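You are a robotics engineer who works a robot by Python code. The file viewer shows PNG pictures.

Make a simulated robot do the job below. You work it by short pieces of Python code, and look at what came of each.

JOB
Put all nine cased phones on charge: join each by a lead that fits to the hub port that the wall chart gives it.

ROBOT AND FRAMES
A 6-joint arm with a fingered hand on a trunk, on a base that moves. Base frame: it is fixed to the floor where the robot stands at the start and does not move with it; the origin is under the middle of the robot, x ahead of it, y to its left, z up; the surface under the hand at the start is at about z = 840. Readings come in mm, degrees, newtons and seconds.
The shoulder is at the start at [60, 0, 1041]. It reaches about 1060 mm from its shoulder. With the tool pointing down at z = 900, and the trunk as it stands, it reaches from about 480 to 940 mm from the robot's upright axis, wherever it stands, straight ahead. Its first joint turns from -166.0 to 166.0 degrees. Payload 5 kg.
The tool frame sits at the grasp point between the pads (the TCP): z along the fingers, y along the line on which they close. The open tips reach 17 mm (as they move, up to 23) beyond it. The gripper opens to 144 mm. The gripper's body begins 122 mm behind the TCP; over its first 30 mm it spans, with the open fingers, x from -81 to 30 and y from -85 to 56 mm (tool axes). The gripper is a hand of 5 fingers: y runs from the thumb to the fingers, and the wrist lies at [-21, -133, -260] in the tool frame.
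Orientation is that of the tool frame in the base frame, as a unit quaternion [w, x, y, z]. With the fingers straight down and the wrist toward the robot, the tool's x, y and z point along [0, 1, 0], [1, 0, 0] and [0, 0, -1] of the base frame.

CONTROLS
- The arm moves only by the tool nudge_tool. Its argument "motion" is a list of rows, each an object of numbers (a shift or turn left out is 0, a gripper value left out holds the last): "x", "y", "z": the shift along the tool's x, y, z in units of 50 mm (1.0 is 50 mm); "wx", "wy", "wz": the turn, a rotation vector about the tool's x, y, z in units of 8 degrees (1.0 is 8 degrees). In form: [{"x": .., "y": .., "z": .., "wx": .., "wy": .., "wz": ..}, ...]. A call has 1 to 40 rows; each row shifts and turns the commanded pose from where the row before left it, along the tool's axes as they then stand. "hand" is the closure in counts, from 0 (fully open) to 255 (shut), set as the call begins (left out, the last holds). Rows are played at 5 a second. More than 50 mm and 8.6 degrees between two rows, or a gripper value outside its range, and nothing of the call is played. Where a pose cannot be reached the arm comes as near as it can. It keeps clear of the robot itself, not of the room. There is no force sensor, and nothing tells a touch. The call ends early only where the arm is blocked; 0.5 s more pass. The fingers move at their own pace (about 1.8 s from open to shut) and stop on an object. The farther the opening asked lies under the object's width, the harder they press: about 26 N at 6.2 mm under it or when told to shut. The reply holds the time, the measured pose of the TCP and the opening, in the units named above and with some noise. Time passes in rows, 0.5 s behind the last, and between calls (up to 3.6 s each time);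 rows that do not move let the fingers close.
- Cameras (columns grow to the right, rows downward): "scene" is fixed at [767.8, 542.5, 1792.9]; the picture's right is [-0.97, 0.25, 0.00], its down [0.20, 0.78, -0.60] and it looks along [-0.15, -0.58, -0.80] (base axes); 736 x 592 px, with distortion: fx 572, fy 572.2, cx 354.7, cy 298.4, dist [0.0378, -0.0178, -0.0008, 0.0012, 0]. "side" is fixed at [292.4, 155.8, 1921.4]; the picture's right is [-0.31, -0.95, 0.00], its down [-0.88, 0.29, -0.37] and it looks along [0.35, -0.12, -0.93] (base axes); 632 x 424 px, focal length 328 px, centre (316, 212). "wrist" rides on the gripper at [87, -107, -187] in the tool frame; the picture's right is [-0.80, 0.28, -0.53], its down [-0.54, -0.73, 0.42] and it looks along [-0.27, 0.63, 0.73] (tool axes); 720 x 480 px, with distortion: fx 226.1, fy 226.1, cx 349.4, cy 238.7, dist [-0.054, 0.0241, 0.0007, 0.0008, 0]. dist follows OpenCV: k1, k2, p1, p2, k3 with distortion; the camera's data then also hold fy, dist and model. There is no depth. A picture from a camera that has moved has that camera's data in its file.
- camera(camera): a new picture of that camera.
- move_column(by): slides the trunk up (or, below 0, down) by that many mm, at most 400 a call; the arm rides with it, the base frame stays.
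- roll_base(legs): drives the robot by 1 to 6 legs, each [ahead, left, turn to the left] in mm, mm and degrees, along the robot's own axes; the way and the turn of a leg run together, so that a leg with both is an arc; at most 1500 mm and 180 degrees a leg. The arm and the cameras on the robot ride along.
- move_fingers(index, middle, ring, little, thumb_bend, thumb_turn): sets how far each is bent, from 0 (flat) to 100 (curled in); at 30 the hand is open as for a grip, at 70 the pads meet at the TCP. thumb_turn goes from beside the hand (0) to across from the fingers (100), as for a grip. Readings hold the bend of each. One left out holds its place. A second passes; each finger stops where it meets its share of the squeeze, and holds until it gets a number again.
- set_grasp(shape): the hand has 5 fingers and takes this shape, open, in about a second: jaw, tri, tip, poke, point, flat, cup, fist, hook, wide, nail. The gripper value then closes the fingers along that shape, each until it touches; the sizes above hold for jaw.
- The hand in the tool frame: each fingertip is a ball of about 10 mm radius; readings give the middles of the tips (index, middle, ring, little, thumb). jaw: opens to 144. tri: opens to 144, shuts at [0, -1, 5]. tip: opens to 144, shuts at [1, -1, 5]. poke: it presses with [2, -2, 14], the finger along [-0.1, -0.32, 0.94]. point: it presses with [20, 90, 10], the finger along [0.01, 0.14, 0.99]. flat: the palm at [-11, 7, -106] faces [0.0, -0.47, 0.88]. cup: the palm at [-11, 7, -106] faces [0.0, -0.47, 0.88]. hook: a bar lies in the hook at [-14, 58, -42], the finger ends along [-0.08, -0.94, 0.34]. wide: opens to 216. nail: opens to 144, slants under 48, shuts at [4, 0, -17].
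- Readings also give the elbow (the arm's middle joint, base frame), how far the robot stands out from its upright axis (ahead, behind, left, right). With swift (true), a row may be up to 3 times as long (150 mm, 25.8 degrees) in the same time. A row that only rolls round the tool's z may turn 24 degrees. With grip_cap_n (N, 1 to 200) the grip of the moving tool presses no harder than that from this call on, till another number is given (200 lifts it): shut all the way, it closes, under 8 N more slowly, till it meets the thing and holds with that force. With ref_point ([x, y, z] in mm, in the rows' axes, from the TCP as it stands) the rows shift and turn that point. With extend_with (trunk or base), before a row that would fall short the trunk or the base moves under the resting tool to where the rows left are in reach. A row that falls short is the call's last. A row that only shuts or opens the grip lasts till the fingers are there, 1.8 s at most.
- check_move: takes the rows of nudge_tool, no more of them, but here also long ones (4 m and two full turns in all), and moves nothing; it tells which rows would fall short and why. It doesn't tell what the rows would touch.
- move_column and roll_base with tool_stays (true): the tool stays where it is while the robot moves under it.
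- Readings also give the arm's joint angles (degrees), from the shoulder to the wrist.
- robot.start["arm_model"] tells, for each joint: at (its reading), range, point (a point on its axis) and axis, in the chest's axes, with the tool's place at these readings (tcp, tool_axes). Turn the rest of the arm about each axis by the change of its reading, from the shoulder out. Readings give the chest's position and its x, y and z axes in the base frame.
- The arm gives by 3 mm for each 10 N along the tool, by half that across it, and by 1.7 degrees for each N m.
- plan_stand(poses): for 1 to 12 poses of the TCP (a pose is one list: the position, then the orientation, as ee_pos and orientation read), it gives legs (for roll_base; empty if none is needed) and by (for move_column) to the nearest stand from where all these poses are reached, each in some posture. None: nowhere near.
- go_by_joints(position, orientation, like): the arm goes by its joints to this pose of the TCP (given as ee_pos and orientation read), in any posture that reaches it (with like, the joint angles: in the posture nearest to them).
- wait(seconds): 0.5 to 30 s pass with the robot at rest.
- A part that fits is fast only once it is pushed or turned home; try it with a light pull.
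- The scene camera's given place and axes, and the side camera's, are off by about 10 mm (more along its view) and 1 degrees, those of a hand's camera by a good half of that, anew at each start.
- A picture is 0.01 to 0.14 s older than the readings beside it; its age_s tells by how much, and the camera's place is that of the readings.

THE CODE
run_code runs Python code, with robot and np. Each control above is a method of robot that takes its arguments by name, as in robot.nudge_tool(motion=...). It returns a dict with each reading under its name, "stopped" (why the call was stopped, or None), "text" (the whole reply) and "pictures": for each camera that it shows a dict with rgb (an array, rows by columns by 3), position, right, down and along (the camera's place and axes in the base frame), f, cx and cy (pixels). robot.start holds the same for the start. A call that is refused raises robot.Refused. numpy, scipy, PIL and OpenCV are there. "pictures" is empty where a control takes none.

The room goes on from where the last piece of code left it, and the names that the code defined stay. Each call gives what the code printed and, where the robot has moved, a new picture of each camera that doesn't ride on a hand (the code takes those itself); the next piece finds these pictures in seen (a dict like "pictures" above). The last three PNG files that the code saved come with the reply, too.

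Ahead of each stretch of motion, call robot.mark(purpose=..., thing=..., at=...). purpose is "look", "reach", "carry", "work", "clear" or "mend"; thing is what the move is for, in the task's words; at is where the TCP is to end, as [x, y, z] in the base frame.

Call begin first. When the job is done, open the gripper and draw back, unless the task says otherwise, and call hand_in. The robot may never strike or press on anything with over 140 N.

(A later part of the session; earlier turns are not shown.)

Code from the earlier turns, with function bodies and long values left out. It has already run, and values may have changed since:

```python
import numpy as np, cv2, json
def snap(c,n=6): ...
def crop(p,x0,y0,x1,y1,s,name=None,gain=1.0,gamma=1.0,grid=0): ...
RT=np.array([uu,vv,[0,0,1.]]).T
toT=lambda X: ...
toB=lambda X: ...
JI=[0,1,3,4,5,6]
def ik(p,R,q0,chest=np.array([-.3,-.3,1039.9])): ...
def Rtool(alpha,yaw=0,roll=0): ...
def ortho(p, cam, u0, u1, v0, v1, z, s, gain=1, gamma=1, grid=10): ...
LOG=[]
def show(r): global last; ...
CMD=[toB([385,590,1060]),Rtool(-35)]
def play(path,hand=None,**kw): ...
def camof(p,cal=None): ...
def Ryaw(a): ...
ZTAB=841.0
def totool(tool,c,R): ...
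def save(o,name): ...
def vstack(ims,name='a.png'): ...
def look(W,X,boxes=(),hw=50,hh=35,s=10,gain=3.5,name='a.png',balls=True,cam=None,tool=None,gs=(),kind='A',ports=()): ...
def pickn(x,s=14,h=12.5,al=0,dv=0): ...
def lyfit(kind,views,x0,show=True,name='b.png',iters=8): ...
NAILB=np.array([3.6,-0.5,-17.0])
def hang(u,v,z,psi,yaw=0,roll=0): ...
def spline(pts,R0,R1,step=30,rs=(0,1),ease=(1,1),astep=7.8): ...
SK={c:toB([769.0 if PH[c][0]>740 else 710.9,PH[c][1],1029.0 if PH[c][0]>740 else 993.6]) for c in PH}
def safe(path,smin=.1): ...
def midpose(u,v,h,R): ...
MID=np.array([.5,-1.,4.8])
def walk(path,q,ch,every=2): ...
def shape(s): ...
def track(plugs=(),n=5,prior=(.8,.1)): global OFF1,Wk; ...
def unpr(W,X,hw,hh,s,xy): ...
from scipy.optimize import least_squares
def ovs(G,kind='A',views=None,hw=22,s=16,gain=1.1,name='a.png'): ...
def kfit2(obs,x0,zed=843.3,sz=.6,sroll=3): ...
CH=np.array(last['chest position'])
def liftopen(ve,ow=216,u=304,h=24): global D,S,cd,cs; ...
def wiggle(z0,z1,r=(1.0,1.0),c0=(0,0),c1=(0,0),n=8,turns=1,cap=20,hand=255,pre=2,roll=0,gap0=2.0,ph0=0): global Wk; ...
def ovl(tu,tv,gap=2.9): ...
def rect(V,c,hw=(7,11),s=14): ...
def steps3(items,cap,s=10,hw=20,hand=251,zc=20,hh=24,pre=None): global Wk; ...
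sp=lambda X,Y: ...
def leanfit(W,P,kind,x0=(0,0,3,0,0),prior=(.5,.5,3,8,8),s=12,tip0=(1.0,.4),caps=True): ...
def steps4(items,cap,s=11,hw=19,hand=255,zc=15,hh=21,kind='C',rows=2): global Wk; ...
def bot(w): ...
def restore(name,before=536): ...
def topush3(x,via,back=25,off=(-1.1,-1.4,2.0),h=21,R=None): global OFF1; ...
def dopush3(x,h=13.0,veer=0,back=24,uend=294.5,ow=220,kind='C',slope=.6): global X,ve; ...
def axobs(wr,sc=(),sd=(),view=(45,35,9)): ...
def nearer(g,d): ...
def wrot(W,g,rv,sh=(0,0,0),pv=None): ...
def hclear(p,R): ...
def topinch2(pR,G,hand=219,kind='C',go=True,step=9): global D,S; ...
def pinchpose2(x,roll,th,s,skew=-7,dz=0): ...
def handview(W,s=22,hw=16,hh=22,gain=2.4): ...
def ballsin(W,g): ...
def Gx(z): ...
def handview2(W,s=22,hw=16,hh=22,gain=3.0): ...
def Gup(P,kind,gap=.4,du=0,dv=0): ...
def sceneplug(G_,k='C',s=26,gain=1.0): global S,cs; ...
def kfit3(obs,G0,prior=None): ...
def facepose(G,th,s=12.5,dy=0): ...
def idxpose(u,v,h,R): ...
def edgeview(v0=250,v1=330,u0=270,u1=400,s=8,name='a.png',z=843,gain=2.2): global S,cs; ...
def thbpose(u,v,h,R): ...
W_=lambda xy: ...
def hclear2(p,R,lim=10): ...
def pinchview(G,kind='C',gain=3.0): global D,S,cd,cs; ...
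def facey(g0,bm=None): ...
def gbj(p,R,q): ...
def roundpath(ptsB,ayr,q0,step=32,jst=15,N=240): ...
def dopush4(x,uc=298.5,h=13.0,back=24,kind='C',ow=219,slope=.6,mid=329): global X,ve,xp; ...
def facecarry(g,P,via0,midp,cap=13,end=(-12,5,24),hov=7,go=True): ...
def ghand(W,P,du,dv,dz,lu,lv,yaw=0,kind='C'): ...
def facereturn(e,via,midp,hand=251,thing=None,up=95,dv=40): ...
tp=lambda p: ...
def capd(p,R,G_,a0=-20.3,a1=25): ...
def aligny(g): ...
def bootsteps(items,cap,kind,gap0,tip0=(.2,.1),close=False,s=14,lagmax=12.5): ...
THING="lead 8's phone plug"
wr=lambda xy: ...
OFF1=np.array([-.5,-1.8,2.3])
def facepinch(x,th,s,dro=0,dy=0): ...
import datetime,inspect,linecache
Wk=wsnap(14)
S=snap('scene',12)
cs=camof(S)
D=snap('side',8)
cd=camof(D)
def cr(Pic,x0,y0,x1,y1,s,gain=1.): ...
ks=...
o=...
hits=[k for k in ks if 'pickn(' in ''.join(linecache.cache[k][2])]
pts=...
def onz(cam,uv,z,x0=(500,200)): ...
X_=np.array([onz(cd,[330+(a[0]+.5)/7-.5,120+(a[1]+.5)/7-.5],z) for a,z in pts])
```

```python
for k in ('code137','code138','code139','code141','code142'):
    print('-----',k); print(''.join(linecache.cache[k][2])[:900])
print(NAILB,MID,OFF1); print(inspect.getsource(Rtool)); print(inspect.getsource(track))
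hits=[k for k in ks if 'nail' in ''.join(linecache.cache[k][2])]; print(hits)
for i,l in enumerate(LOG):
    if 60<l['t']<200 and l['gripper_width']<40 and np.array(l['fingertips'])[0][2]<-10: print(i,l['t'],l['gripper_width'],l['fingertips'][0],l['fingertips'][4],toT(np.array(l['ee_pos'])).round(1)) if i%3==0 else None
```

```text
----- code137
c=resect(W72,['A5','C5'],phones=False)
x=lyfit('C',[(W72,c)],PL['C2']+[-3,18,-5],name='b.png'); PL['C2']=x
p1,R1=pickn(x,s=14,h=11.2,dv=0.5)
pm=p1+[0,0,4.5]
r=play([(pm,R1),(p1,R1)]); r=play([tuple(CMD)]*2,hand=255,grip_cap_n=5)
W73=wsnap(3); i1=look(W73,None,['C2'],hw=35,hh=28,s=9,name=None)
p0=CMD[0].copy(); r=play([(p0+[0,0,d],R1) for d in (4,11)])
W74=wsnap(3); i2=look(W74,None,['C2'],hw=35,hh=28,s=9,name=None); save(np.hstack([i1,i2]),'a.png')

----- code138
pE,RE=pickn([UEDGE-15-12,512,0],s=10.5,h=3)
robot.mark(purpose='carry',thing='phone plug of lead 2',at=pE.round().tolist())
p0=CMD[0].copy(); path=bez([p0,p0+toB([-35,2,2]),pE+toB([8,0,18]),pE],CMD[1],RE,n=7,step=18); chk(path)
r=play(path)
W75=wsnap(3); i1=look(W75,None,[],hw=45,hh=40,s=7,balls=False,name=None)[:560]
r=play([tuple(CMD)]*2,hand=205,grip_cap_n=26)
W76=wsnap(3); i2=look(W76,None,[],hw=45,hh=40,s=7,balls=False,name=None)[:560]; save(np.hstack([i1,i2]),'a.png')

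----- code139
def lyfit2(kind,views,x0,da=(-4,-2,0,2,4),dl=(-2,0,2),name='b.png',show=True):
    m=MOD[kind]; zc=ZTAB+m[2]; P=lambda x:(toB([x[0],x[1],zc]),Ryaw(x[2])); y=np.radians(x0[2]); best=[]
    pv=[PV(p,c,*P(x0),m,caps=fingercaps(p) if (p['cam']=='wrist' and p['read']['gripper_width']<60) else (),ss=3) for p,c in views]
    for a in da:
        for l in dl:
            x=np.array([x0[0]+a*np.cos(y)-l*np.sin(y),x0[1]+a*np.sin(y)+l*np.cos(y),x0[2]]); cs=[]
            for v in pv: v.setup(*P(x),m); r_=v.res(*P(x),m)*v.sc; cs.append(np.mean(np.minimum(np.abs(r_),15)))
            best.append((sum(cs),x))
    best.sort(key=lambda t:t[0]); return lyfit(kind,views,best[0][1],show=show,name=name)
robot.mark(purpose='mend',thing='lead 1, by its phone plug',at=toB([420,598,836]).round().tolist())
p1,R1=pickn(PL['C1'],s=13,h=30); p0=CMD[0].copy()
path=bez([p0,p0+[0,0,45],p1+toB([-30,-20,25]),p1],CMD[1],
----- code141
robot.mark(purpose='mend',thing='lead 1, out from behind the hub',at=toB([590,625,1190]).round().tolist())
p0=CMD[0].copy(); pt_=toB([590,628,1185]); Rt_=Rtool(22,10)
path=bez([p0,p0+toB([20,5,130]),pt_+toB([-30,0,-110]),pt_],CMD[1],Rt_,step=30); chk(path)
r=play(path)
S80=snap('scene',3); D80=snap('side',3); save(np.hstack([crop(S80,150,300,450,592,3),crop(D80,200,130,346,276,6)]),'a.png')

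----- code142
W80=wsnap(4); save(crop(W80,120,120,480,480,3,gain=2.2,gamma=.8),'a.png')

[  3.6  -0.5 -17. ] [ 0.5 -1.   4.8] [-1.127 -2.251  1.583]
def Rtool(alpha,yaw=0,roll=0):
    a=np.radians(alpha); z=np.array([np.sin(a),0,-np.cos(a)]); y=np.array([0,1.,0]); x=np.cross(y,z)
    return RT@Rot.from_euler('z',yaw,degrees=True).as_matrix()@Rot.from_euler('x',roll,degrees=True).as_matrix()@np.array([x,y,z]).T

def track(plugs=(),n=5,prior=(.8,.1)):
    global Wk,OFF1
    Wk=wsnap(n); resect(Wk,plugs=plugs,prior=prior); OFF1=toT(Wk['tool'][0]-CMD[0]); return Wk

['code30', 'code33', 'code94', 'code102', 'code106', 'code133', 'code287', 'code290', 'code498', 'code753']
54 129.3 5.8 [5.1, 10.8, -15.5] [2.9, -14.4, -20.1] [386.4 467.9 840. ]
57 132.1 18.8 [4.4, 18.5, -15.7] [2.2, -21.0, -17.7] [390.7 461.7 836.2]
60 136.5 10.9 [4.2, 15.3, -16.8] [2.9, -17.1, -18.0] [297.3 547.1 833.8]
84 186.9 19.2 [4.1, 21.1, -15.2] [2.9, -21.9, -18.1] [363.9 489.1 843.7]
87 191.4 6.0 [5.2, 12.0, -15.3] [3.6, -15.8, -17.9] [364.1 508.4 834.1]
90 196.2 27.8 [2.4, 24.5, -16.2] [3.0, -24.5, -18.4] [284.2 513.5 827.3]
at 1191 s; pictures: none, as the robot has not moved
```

```python
OFF1=np.array([-1.1,-1.6,1.8])
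def pickn2(x,s=14,h=12.5,al=0,dv=0,roll=0):
    R=Rtool(al,x[2],roll); b=toB([x[0],x[1],ZTAB+h])+Ryaw(x[2])@np.array([s-12,dv,0])
    return b-R@NAILB-toB(OFF1),R
x9=np.array([352.8,28.8,6.]); e=pickn2(x9,s=14.5,h=23,roll=-3); print((RT.T@e[1]).round(3))
c0=CMD[0].copy(); R_=CMD[1].copy(); up=95; dv=40; via=(410,130,975); midp=(560,300,1140)
pre=spline([c0,c0+toB([0,.35*dv,10]),c0+toB([-2,.8*dv,.47*up]),c0+toB([-14,dv,up])],R_,R_,step=22,ease=(1,0))
q1=walk(pre,last['joint angles'],CH,0); best=None
for mid in [(40,-50,22),(38,-50,26),(35,-50,19),(42,-50,28),(35,-45,28),(45,-55,30),(30,-50,24)]:
    r_=roundpath([pre[-1][0],toB(midp),toB(via)],[R_,Rtool(*mid),Rtool(0,-8,0)],q1,N=120); print(mid,len(r_[0]),round(r_[1],3),r_[2],r_[3])
    if r_[1]>.105 and -160<r_[4][4]<0 and r_[3][3]<158 and r_[2][5]>-168: best=r_; break
pth=best[0]; post=spline([pth[-1][0],e[0]+toB([6,6,36]),e[0]],pth[-1][1],e[1],step=30,ease=(1,1),rs=(0,.85))
walk(pre+pth+post,last['joint angles'],CH,0); safe(pre+pth+post,smin=.09)
robot.mark(purpose='clear',thing=THING,at=list(pre[-1][0])); play(pre,hand=222)
THING="lead 9's phone plug"
robot.mark(purpose='reach',thing=THING,at=list(e[0])); play(pth)
shape('nail')
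play(post+[post[-1]],hand=219,grip_cap_n=8)
track(n=10)
x9=lyfit('C',[(Wk,Wk['camr'])],x9,name='a.png')
G=(toB([x9[0],x9[1],844.25]),Ryaw(x9[2]))
look(Wk,G[0]+[0,0,6],hw=45,hh=32,s=10,gain=2.0,gs=[totool(Wk['tool'],*G)],tool=Wk['tool'],cam=Wk['camr'],name='b.png',kind='C')
ft=np.array(Wk['read']['fingertips']); print('balls',toT(Wk['tool'][0]+Wk['tool'][1]@ft[0]),toT(Wk['tool'][0]+Wk['tool'][1]@ft[4]),[toT(Wk['tool'][0]+Wk['tool'][1]@f_).round() for f_ in ft[1:4]])
```

```text
[[-0.995 -0.104  0.005]
 [-0.105  0.993 -0.052]
 [ 0.    -0.052 -0.999]]
  min {'slab': 196, 'leg': 398, 'slip': 1053, 'hub': 200, 'ph': 37, 'wall': 17, 'ph2': 7, 'cords': 121, 'base': 903, 'floor': 1052}
(40, -50, 22) 25 0.121 [   7.  -11.   50. -120.  -80. -131.] [ 62.  49. 141. 147. -23.  71.]
  min {'slab': -9, 'leg': 391, 'slip': 950, 'hub': 170, 'ph': 37, 'wall': 17, 'ph2': 7, 'cords': 121, 'base': 548, 'floor': 854}
   rows 39 jstep 15 smin 0.12 [   7.  -11.   50. -132.  -80. -131.] [ 70.  53. 141. 147. -23.  71.] cam z 1038
t 1192.6 T [ 755.019  380.453 1140.5  ] alpha 2.0 y [1.    0.023 0.014] w 18.5 stop None q [7.0, 48.4, 0.0, 50.8, 146.7, -76.8, -130.8] chest [50.6, 203.0, 1168.6]
   n 6 cmd [ 755.646  380.465 1140.113] meas-cmd [-0.627 -0.012  0.387] rot [-0.017  0.048  0.428] tips [1.2, 19.3, 5.9] [0.1, -21.1, 4.0]
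t 1198.8 T [409.431 126.496 976.7  ] alpha -0.3 y [0.14  0.99  0.002] w 18.5 stop None q [61.6, 20.9, 0.0, 111.6, -119.7, -80.0, 71.2] chest [50.2, 201.3, 1168.6]
   n 25 cmd [410. 130. 975.] meas-cmd [-0.569 -3.504  1.7  ] rot [ 0.174  0.273 -0.076] tips [1.2, 19.3, 5.9] [0.1, -21.1, 4.0]
t 1199.7 T [410.079 127.153 977.1  ] alpha -0.1 y [0.14  0.99  0.001] w 135.2 stop None q [61.5, 20.9, 0.0, 111.6, -119.7, -80.0, 71.3] chest [50.2, 201.4, 1168.6]
t 1202.2 T [360.253  29.437 845.5  ] alpha 0.1 y [-0.108  0.993 -0.048] w 21.8 stop None q [70.3, 38.1, 0.0, 106.2, -132.1, -75.0, 49.3] chest [50.0, 201.0, 1168.6]
   n 9 cmd [360.007  30.649 845.197] meas-cmd [ 0.246 -1.213  0.303] rot [0.231 0.197 0.173] tips [3.7, 20.2, -16.5] [3.0, -22.7, -17.7]
resect n 15 4 cost 28/102 d [ 0.519  0.484  0.003 -0.122  0.081  0.019] tool [360.375  28.549 846.234] -cmd [ 0.367 -2.101  1.037] rot [0.15  0.206 0.116]
lyfit C [353.054  30.287   6.652] sd [0.046 0.032 0.195] cost 1.07
balls [354.51   49.03  861.729] [359.776   6.561 865.043] [array([374.,  28., 913.]), array([397.,  27., 925.]), array([413.,  27., 935.])]
at 1202 s; pictures: scene, side, a.png, b.png
```

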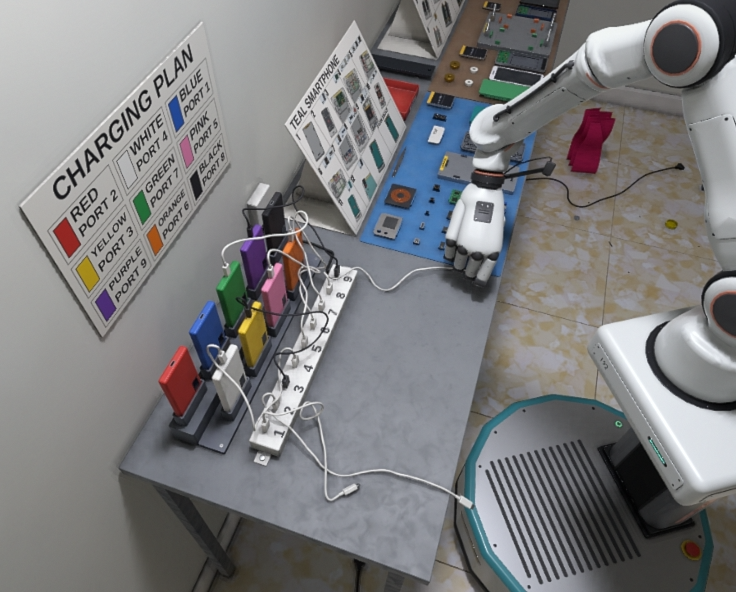

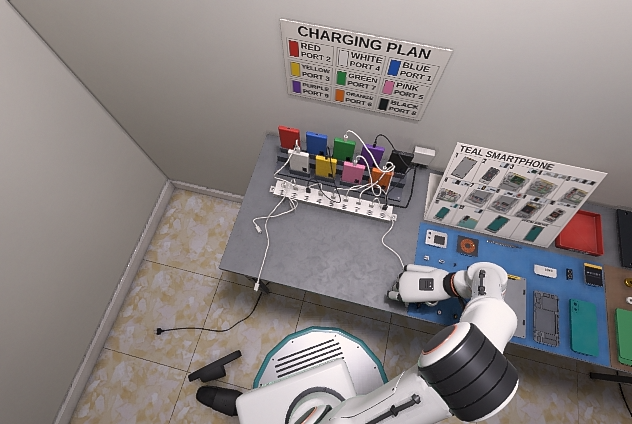

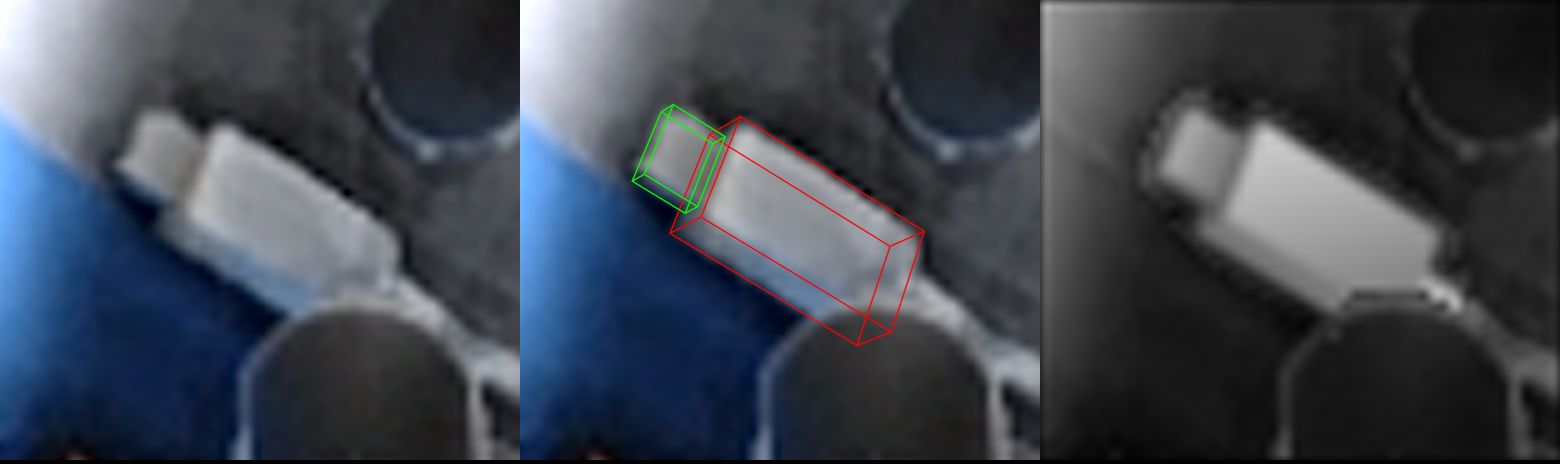

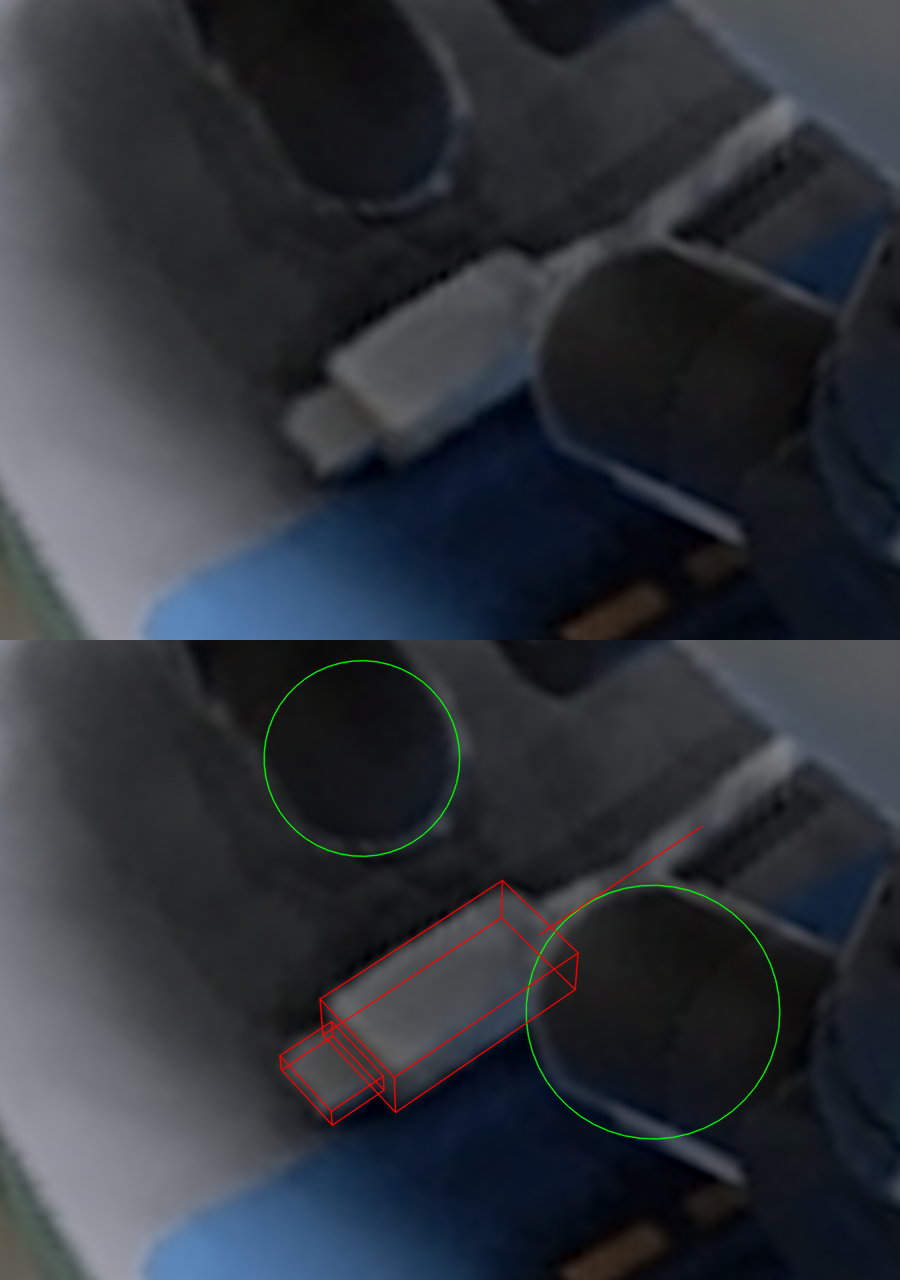

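```python
e=pickn2(x9,s=14,h=11.4,roll=-2,dv=.7)
robot.mark(purpose='reach',thing=THING,at=list(e[0]))
play([(e[0]+[0,0,4.5],e[1]),e]); play([e]*2,hand=255,grip_cap_n=6)
track(n=6); ft=np.array(Wk['read']['fingertips']); print('balls',toT(Wk['tool'][0]+Wk['tool'][1]@ft[0]),toT(Wk['tool'][0]+Wk['tool'][1]@ft[4]))
G=(toB([x9[0],x9[1],844.25]),Ryaw(x9[2])); g=totool(Wk['tool'],*G)
i1=look(Wk,G[0]+[0,0,4],hw=36,hh=28,s=10,gain=2.4,gs=[g],tool=Wk['tool'],cam=Wk['camr'],name=None,kind='C')
robot.mark(purpose='carry',thing=THING,at=list(e[0]+[0,0,11]))
play([(e[0]+[0,0,4],e[1]),(e[0]+toB([0,2,11]),e[1])],hand=255,grip_cap_n=6)
track(n=8); 
i2=look(Wk,G[0]+[0,0,14],hw=36,hh=28,s=10,gain=2.4,gs=[g],tool=Wk['tool'],cam=Wk['camr'],name=None,kind='C')
save(np.hstack([i1,i2]),'a.png')
```

```text
t 1203.0 T [359.37   31.724 839.8  ] alpha 0.2 y [-0.116  0.992 -0.041] w 21.0 stop None q [70.3, 39.1, 0.0, 106.0, -131.9, -74.8, 48.2] chest [49.7, 201.5, 1168.9]
   n 2 cmd [358.179  33.638 834.356] meas-cmd [ 1.191 -1.915  5.444] rot [-0.363 -0.004 -0.003] tips [3.9, 21.2, -15.9] [2.5, -21.3, -18.8]
t 1204.7 T [359.306  31.087 837.8  ] alpha 0.2 y [-0.118  0.992 -0.039] w 5.1 stop None q [70.2, 39.3, 0.0, 106.0, -131.9, -74.7, 48.2] chest [50.0, 201.3, 1168.6]
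   n 2 cmd [358.179  33.638 834.356] meas-cmd [ 1.127 -2.552  3.444] rot [-0.256  0.036  0.108] tips [4.7, 11.6, -15.9] [3.2, -14.4, -17.5]
resect n 15 4 cost 31/100 d [ 0.105 -0.038  0.201  0.073 -0.068  0.033] tool [360.324  31.973 837.688] -cmd [ 2.145 -1.665  3.332] rot [-0.226  0.052  0.142]
balls [354.234  43.541 853.133] [358.793  17.982 855.736]
t 1205.5 T [358.63   34.341 846.1  ] alpha 0.1 y [-0.116  0.993 -0.033] w 4.6 stop None q [70.2, 38.1, 0.0, 106.5, -131.5, -75.8, 48.8] chest [50.0, 201.0, 1168.5]
   n 2 cmd [358.179  35.638 845.356] meas-cmd [ 0.451 -1.297  0.744] rot [ 0.068  0.151 -0.005] tips [5.0, 10.4, -15.6] [2.5, -16.5, -16.5]
resect n 15 3 cost 22/92 d [-0.08  -0.002  0.843 -0.001  0.012 -0.038] tool [358.719  33.965 846.475] -cmd [ 0.54  -1.673  1.119] rot [0.093 0.158 0.051]
at 1206 s; pictures: scene, side, a.png
```

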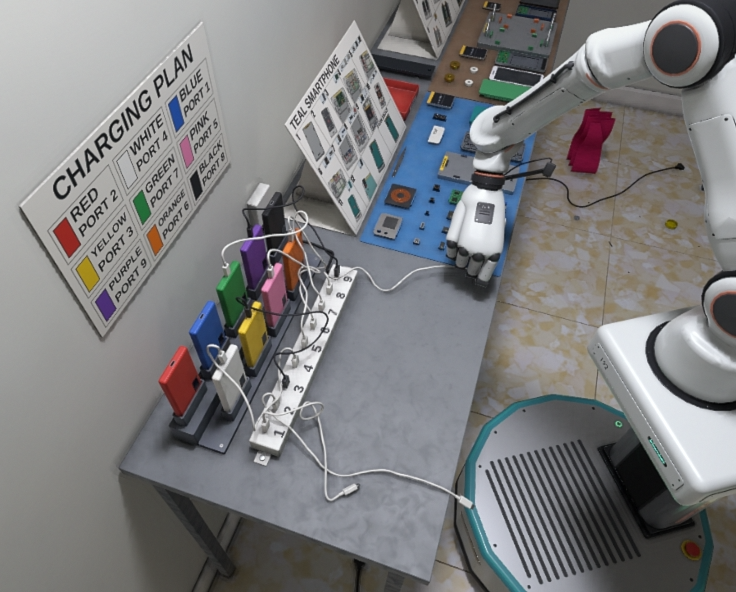

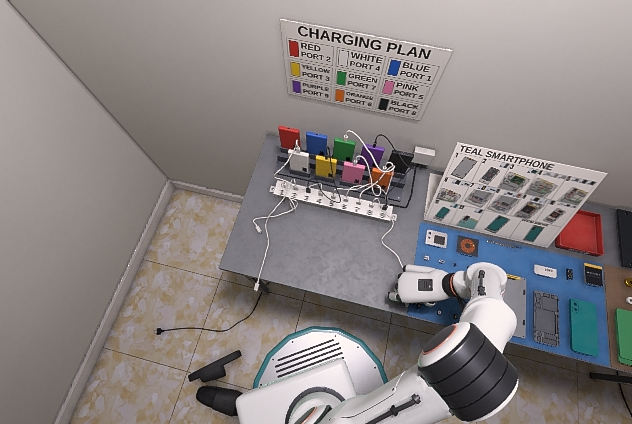

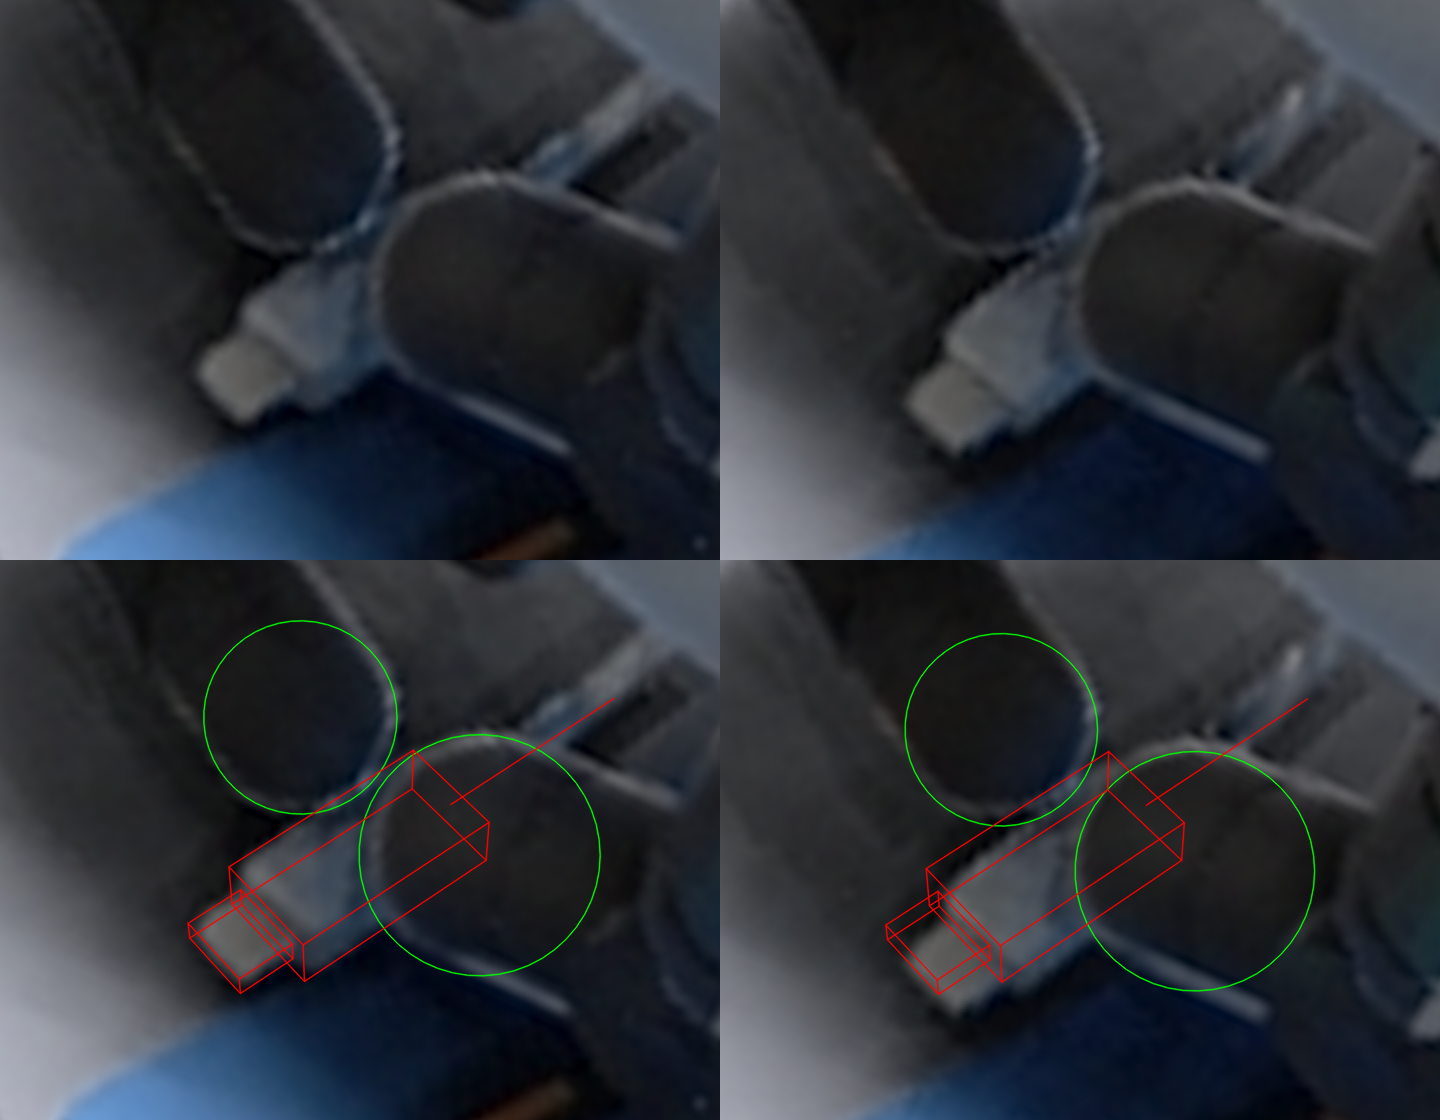

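```python
pE,RE=pickn2([289,165,0],s=15,h=6.5)
c0=CMD[0].copy()
path=spline([c0,c0+toB([-3,25,8]),toB([338,110,854]),pE+toB([14,-8,17]),pE],CMD[1],RE,step=13,ease=(1,1))
safe(path)
robot.mark(purpose='carry',thing=THING,at=list(pE))
play(path,hand=255,grip_cap_n=6)
track(n=8); X=toB([289,165,838])
g_=(Wk['tool'][0]+Wk['tool'][1]@g[0]); print(toT(g_))
look(Wk,X,hw=45,hh=35,s=9,gain=2.2,gs=[g],tool=Wk['tool'],cam=Wk['camr'],name='a.png',kind='C')
D=snap('side',8); cd=camof(D); save(crop(D,330,150,450,330,6),'b.png')
```

```text
rows 16 jstep 2 smin 0.39 [  63.   28.  108. -131.  -75.   39.] [  70.   37.  131. -122.  -59.   49.] cam z 1016
t 1209.1 T [295.351 166.454 831.8  ] alpha -0.1 y [-0.005  1.     0.004] w 5.6 stop None q [63.2, 28.8, 0.0, 130.2, -121.8, -59.4, 39.5] chest [50.0, 201.5, 1168.6]
   n 16 cmd [295.06  167.173 829.381] meas-cmd [ 0.291 -0.719  2.419] rot [0.22  0.065 0.258] tips [5.0, 11.3, -15.7] [3.8, -15.1, -17.7]
resect n 17 1 cost 11/59 d [-0.11  -0.023  0.767 -0.084 -0.003 -0.007] tool [294.268 166.258 831.647] -cmd [-0.792 -0.915  2.266] rot [0.297 0.134 0.144]
[286.859 165.138 838.174]
at 1209 s; pictures: scene, side, a.png, b.png
```

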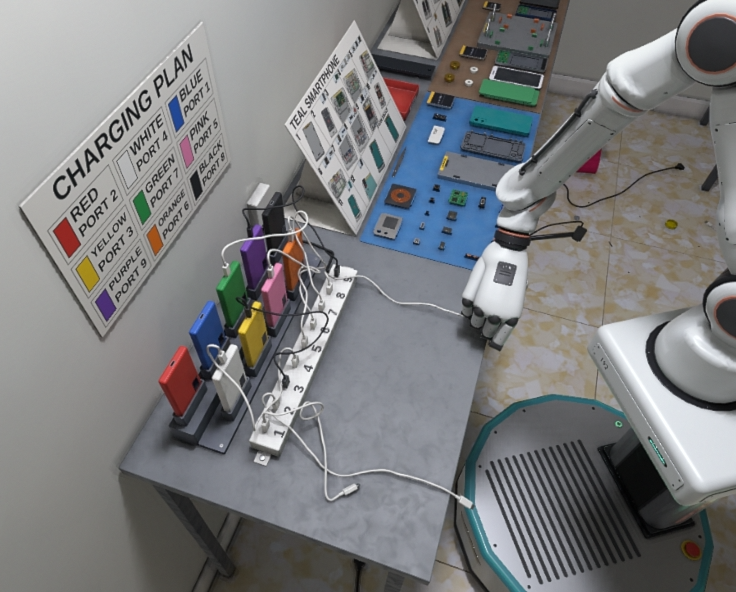

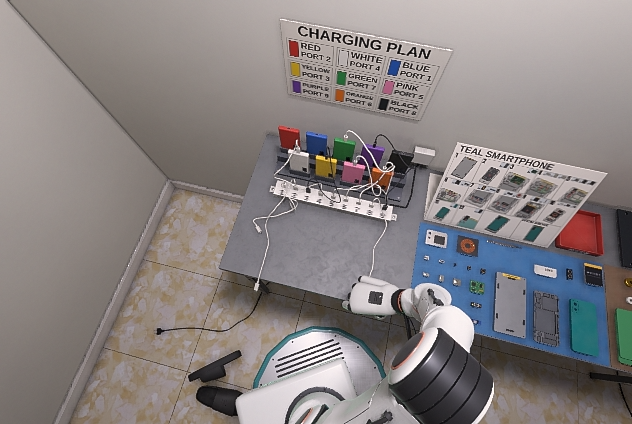

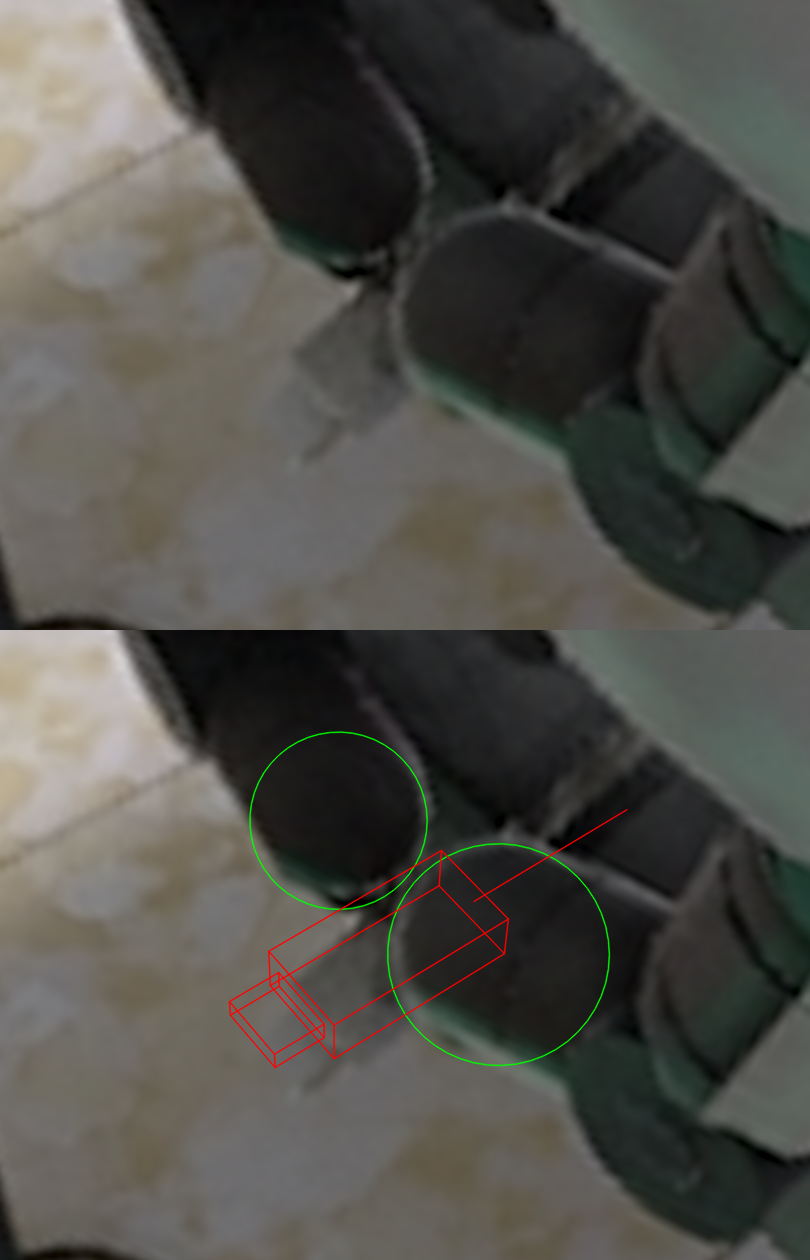

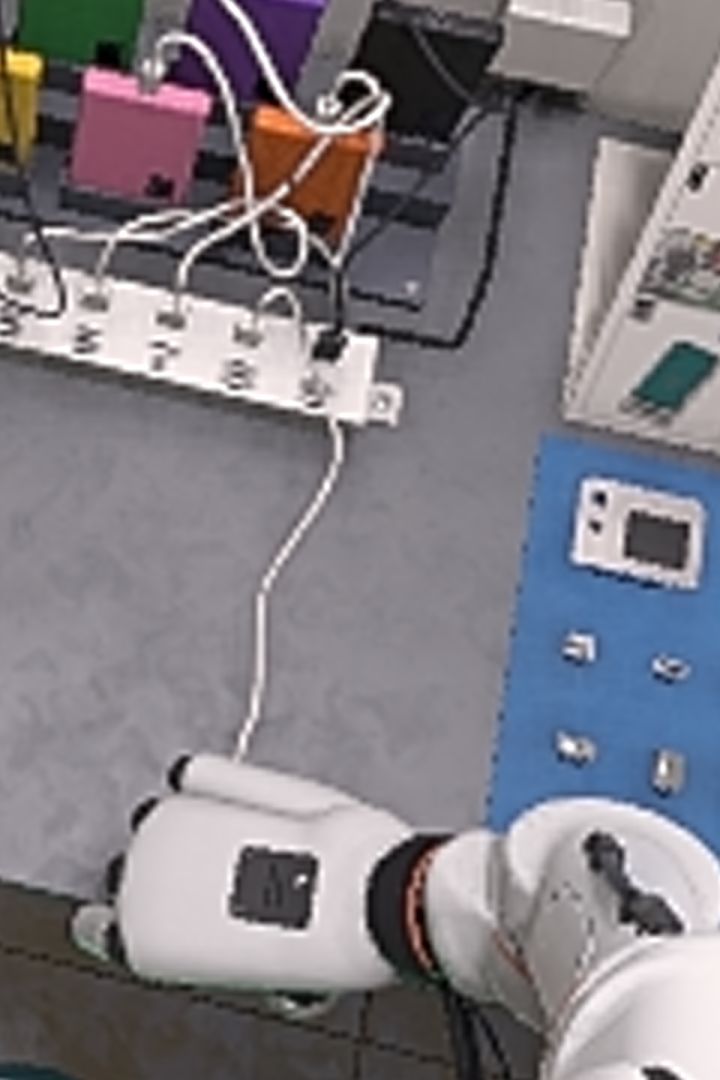

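```python
robot.mark(purpose='clear',thing=THING,at=list(CMD[0]+[0,0,35]))
play([tuple(CMD)],hand=216,grip_cap_n=8)
ve=165; R1=Rtool(-16,0,0); e=midpose(300,ve,26,R1)
path=spline([CMD[0],CMD[0]+toB([0,0,14]),e[0]],CMD[1],R1,step=14,rs=(.2,1))
play(safe(path),hand=216)
robot.mark(purpose='reach',thing=THING,at=list(e[0]))
shape('tip')
track(n=12); S=snap('scene',12); cs=camof(S); D=snap('side',10); cd=camof(D)
G=hang(289,165,835,25,0,0); X=G[0]
ovs(G,'C')
look(Wk,X,hw=40,hh=32,s=11,gain=1.6,gs=[totool(Wk['tool'],*G)],tool=Wk['tool'],cam=Wk['camr'],name='b.png',kind='C')
```

```text
t 1210.6 T [294.516 166.272 830.1  ] alpha -0.1 y [-0.005  1.     0.004] w 23.2 stop None q [63.3, 28.9, 0.0, 130.2, -121.9, -59.4, 39.4] chest [50.1, 201.5, 1168.6]
   n 1 cmd [295.06  167.173 829.381] meas-cmd [-0.544 -0.902  0.719] rot [0.22  0.065 0.258] tips [3.8, 22.2, -15.1] [4.4, -22.3, -18.4]
   rows 4 jstep 12 smin 0.40 [  58.   28.  119. -129.  -75.   40.] [  63.   31.  131. -122.  -60.   69.] cam z 1025
t 1211.9 T [302.25  165.914 870.1  ] alpha -15.9 y [-0.004  1.     0.006] w 23.2 stop None q [58.4, 31.5, 0.0, 118.4, -128.7, -76.2, 69.5] chest [50.2, 201.4, 1168.6]
   n 4 cmd [302.595 166.915 869.21 ] meas-cmd [-0.346 -1.001  0.89 ] rot [ 0.372 -0.086  0.246] tips [3.8, 22.2, -15.1] [4.4, -22.3, -18.4]
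t 1212.8 T [302.195 165.998 869.9  ] alpha -16.1 y [-0.002  1.     0.007] w 131.5 stop None q [58.4, 31.5, 0.0, 118.4, -128.7, -76.1, 69.4] chest [50.2, 201.4, 1168.6]
resect n 15 3 cost 11/79 d [ 0.111 -0.027  0.039 -0.094  0.016 -0.031] tool [302.581 165.157 871.234] -cmd [-0.015 -1.758  2.024] rot [ 0.329 -0.053  0.236]
at 1213 s; pictures: scene, side, a.png, b.png
```

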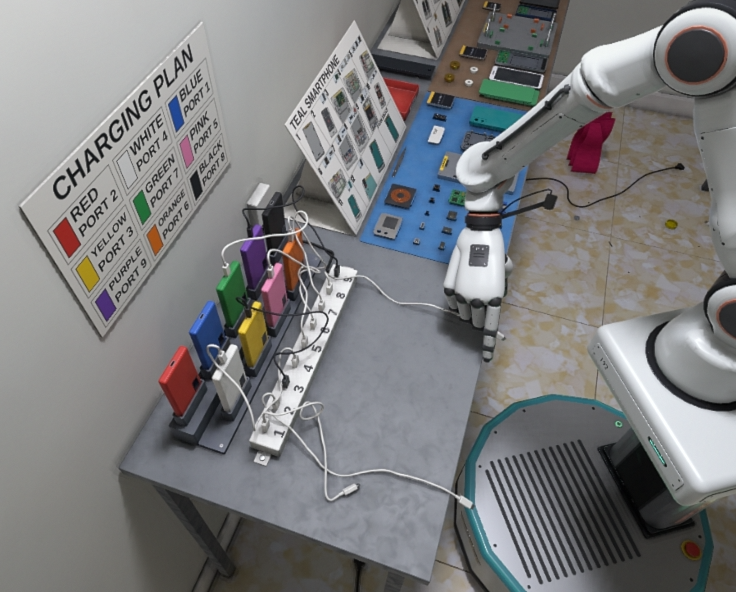

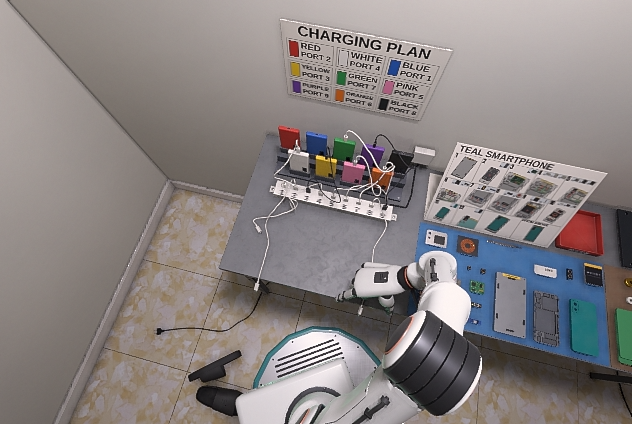

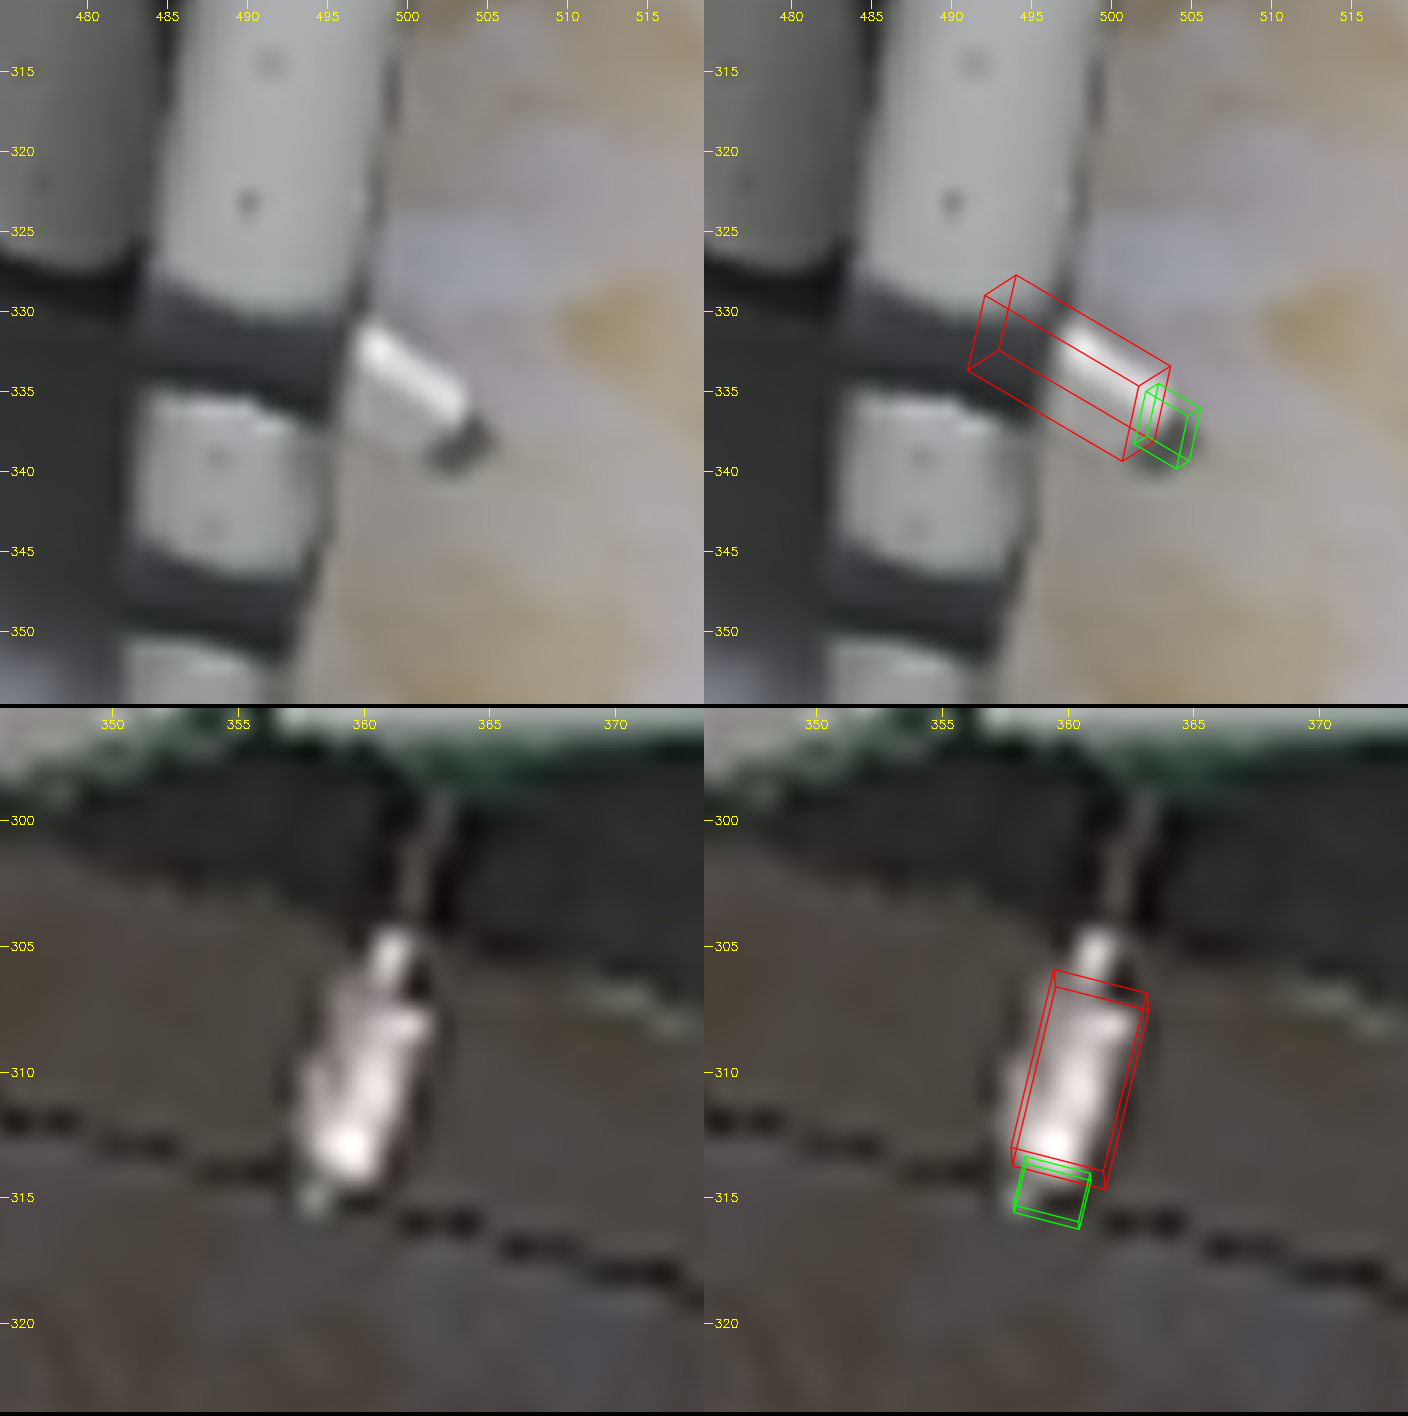

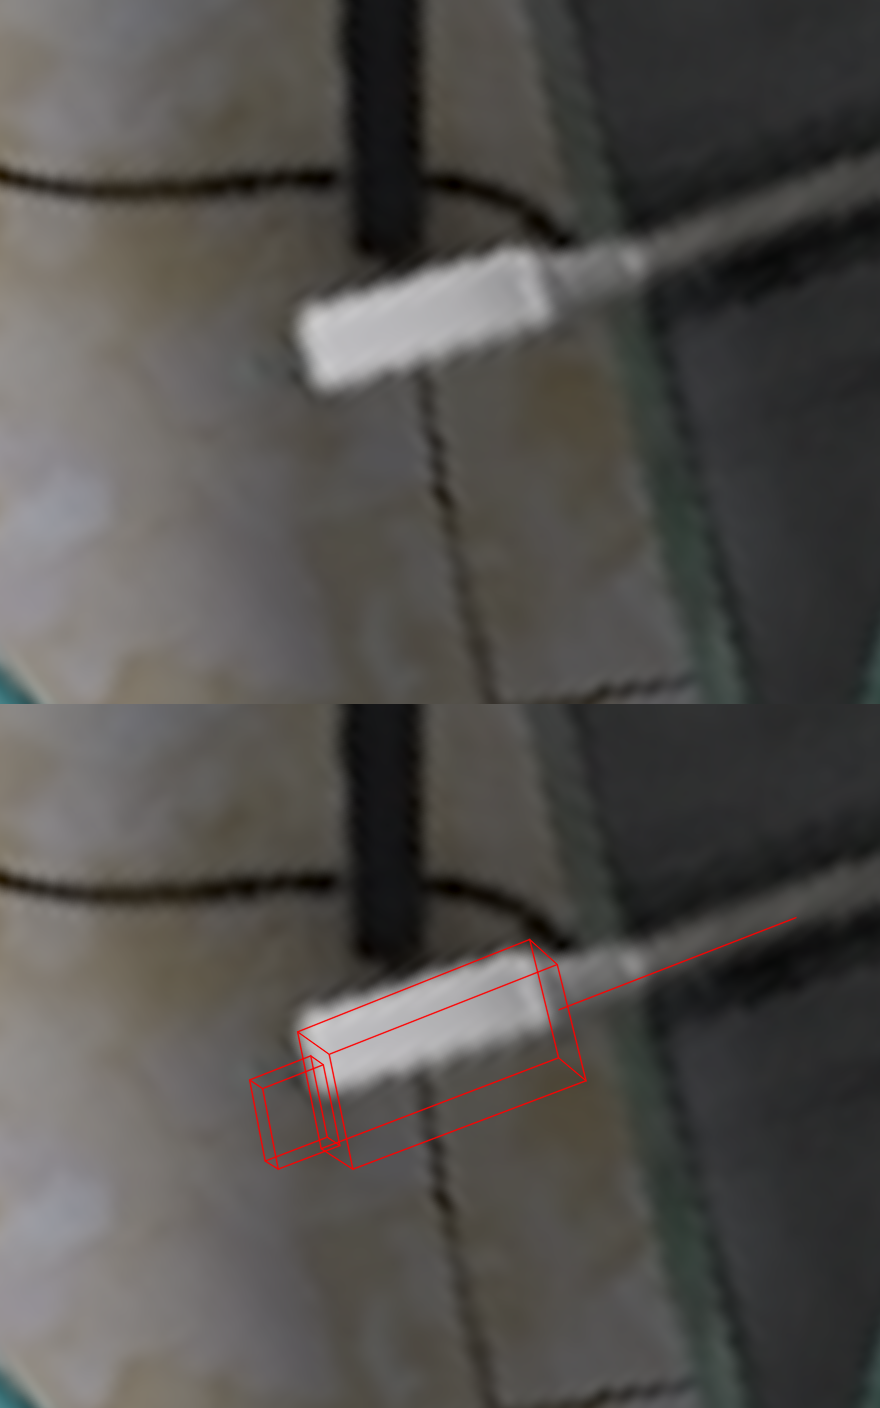

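```python
a_,b_,c_=11.6,5.6,3.05; vw=(40,32,11); wr=lambda xy:np.ravel(unpr(Wk,X,*vw,xy))
obs=[(Wk['camr'],wr(xy),m) for xy,m in [((301,309),(-a_,b_,-c_)),((322,386),(-a_,b_,c_)),((526,250),(a_,b_,-c_)),((550,316),(a_,b_,c_)),((640,262),(19,0,0))]]
obs+=[(cs,np.array([503.3,335.6]),(-a_,b_,0)),(cs,np.array([505,338]),(-18.3,3.6,0)),(cs,np.array([503,340]),(-18.3,-3.6,0)),(cd,np.array([361.3,304.5]),(19,0,0)),(cd,np.array([362,307.8]),(a_,b_,0)),(cd,np.array([360,314]),(-a_,b_,0))]
x=kfit2(obs,[289,165,835,25,0,114],sz=20,sroll=1e4); G=hang(*x); print((RT.T@G[1]).round(2))
ovs(G,'C')
look(Wk,X,hw=40,hh=32,s=11,gain=2.4,gs=[totool(Wk['tool'],*G)],tool=Wk['tool'],cam=Wk['camr'],name='b.png',kind='C')
for th in (30,35,40,45):
  for dro in (0,-10,-18):
    e=facepinch(x,th,14.0,dro,0); q,er,sm=ik(*e,np.array(last['joint angles'],float),CH); print(th,dro,hclear2(*e,8),q[JI].round(),round(sm,2),toT(e[1][:,1]).round(2))
```

```text
kfit [290.  167.5 837.5  26.8  -7.7 115.7] res [-0.5  0.5 -0.2 -0.5  0.3  0.2 -0.1  0.  -0.  -0.3 -0.  -0.3  0.1 -0.1 -0.4  0.1  0.6 -0.2 -0.2 -0.6 -0.7 -0.2] [0.  0.2]
[[ 0.88 -0.46  0.07]
 [-0.12 -0.38 -0.92]
 [ 0.45  0.8  -0.39]]
30 0 {8: -6.5, 9: 5.5, 16: 3.4, 18: -5.5} [  61.   57.   96. -116. -110.   81.] 0.36 [-0.07  0.92  0.39]
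30 -10 {8: -0.7, 16: 4.9, 18: -3.1} [  60.   52.  101. -121. -100.   83.] 0.39 [0.01 0.97 0.24]
30 -18 {8: 4.0, 16: 6.0, 17: 7.1, 18: -0.6, 19: 4.9} [  59.   48.  104. -124.  -92.   85.] 0.4 [0.07 0.99 0.12]
35 0 {8: -5.3, 9: 8.0, 16: 3.5, 18: -4.6} [  62.   54.   99. -117. -106.   74.] 0.37 [-0.07  0.92  0.39]
35 -10 {8: 0.9, 16: 4.9, 18: -2.1} [  61.   49.  104. -121.  -95.   76.] 0.4 [0.01 0.97 0.24]
35 -18 {8: 5.8, 16: 6.0, 17: 7.0, 18: 0.5, 19: 5.6} [  60.   45.  108. -125.  -87.   79.] 0.41 [0.07 0.99 0.12]
40 0 {8: -4.0, 16: 3.5, 18: -3.6} [  64.   51.  103. -117. -102.   68.] 0.39 [-0.07  0.92  0.39]
40 -10 {8: 2.6, 16: 4.9, 18: -1.1} [  63.   46.  108. -121.  -91.   70.] 0.41 [0.01 0.97 0.24]
40 -18 {8: 7.6, 16: 6.1, 17: 6.9, 18: 1.6, 19: 6.2} [  61.   42.  112. -124.  -83.   73.] 0.42 [0.07 0.99 0.12]
45 0 {8: -2.4, 16: 3.5, 18: -2.6} [  66.   49.  106. -117.  -98.   62.] 0.4 [-0.07  0.92  0.39]
45 -10 {8: 4.3, 16: 5.0, 18: -0.0} [  64.   43.  112. -121.  -87.   63.] 0.42 [0.01 0.97 0.24]
45 -18 {16: 6.1, 17: 6.8, 18: 2.8, 19: 6.8} [  63.   39.  116. -124.  -79.   66.] 0.42 [0.07 0.99 0.12]
at 1213 s; pictures: a.png, b.png
```

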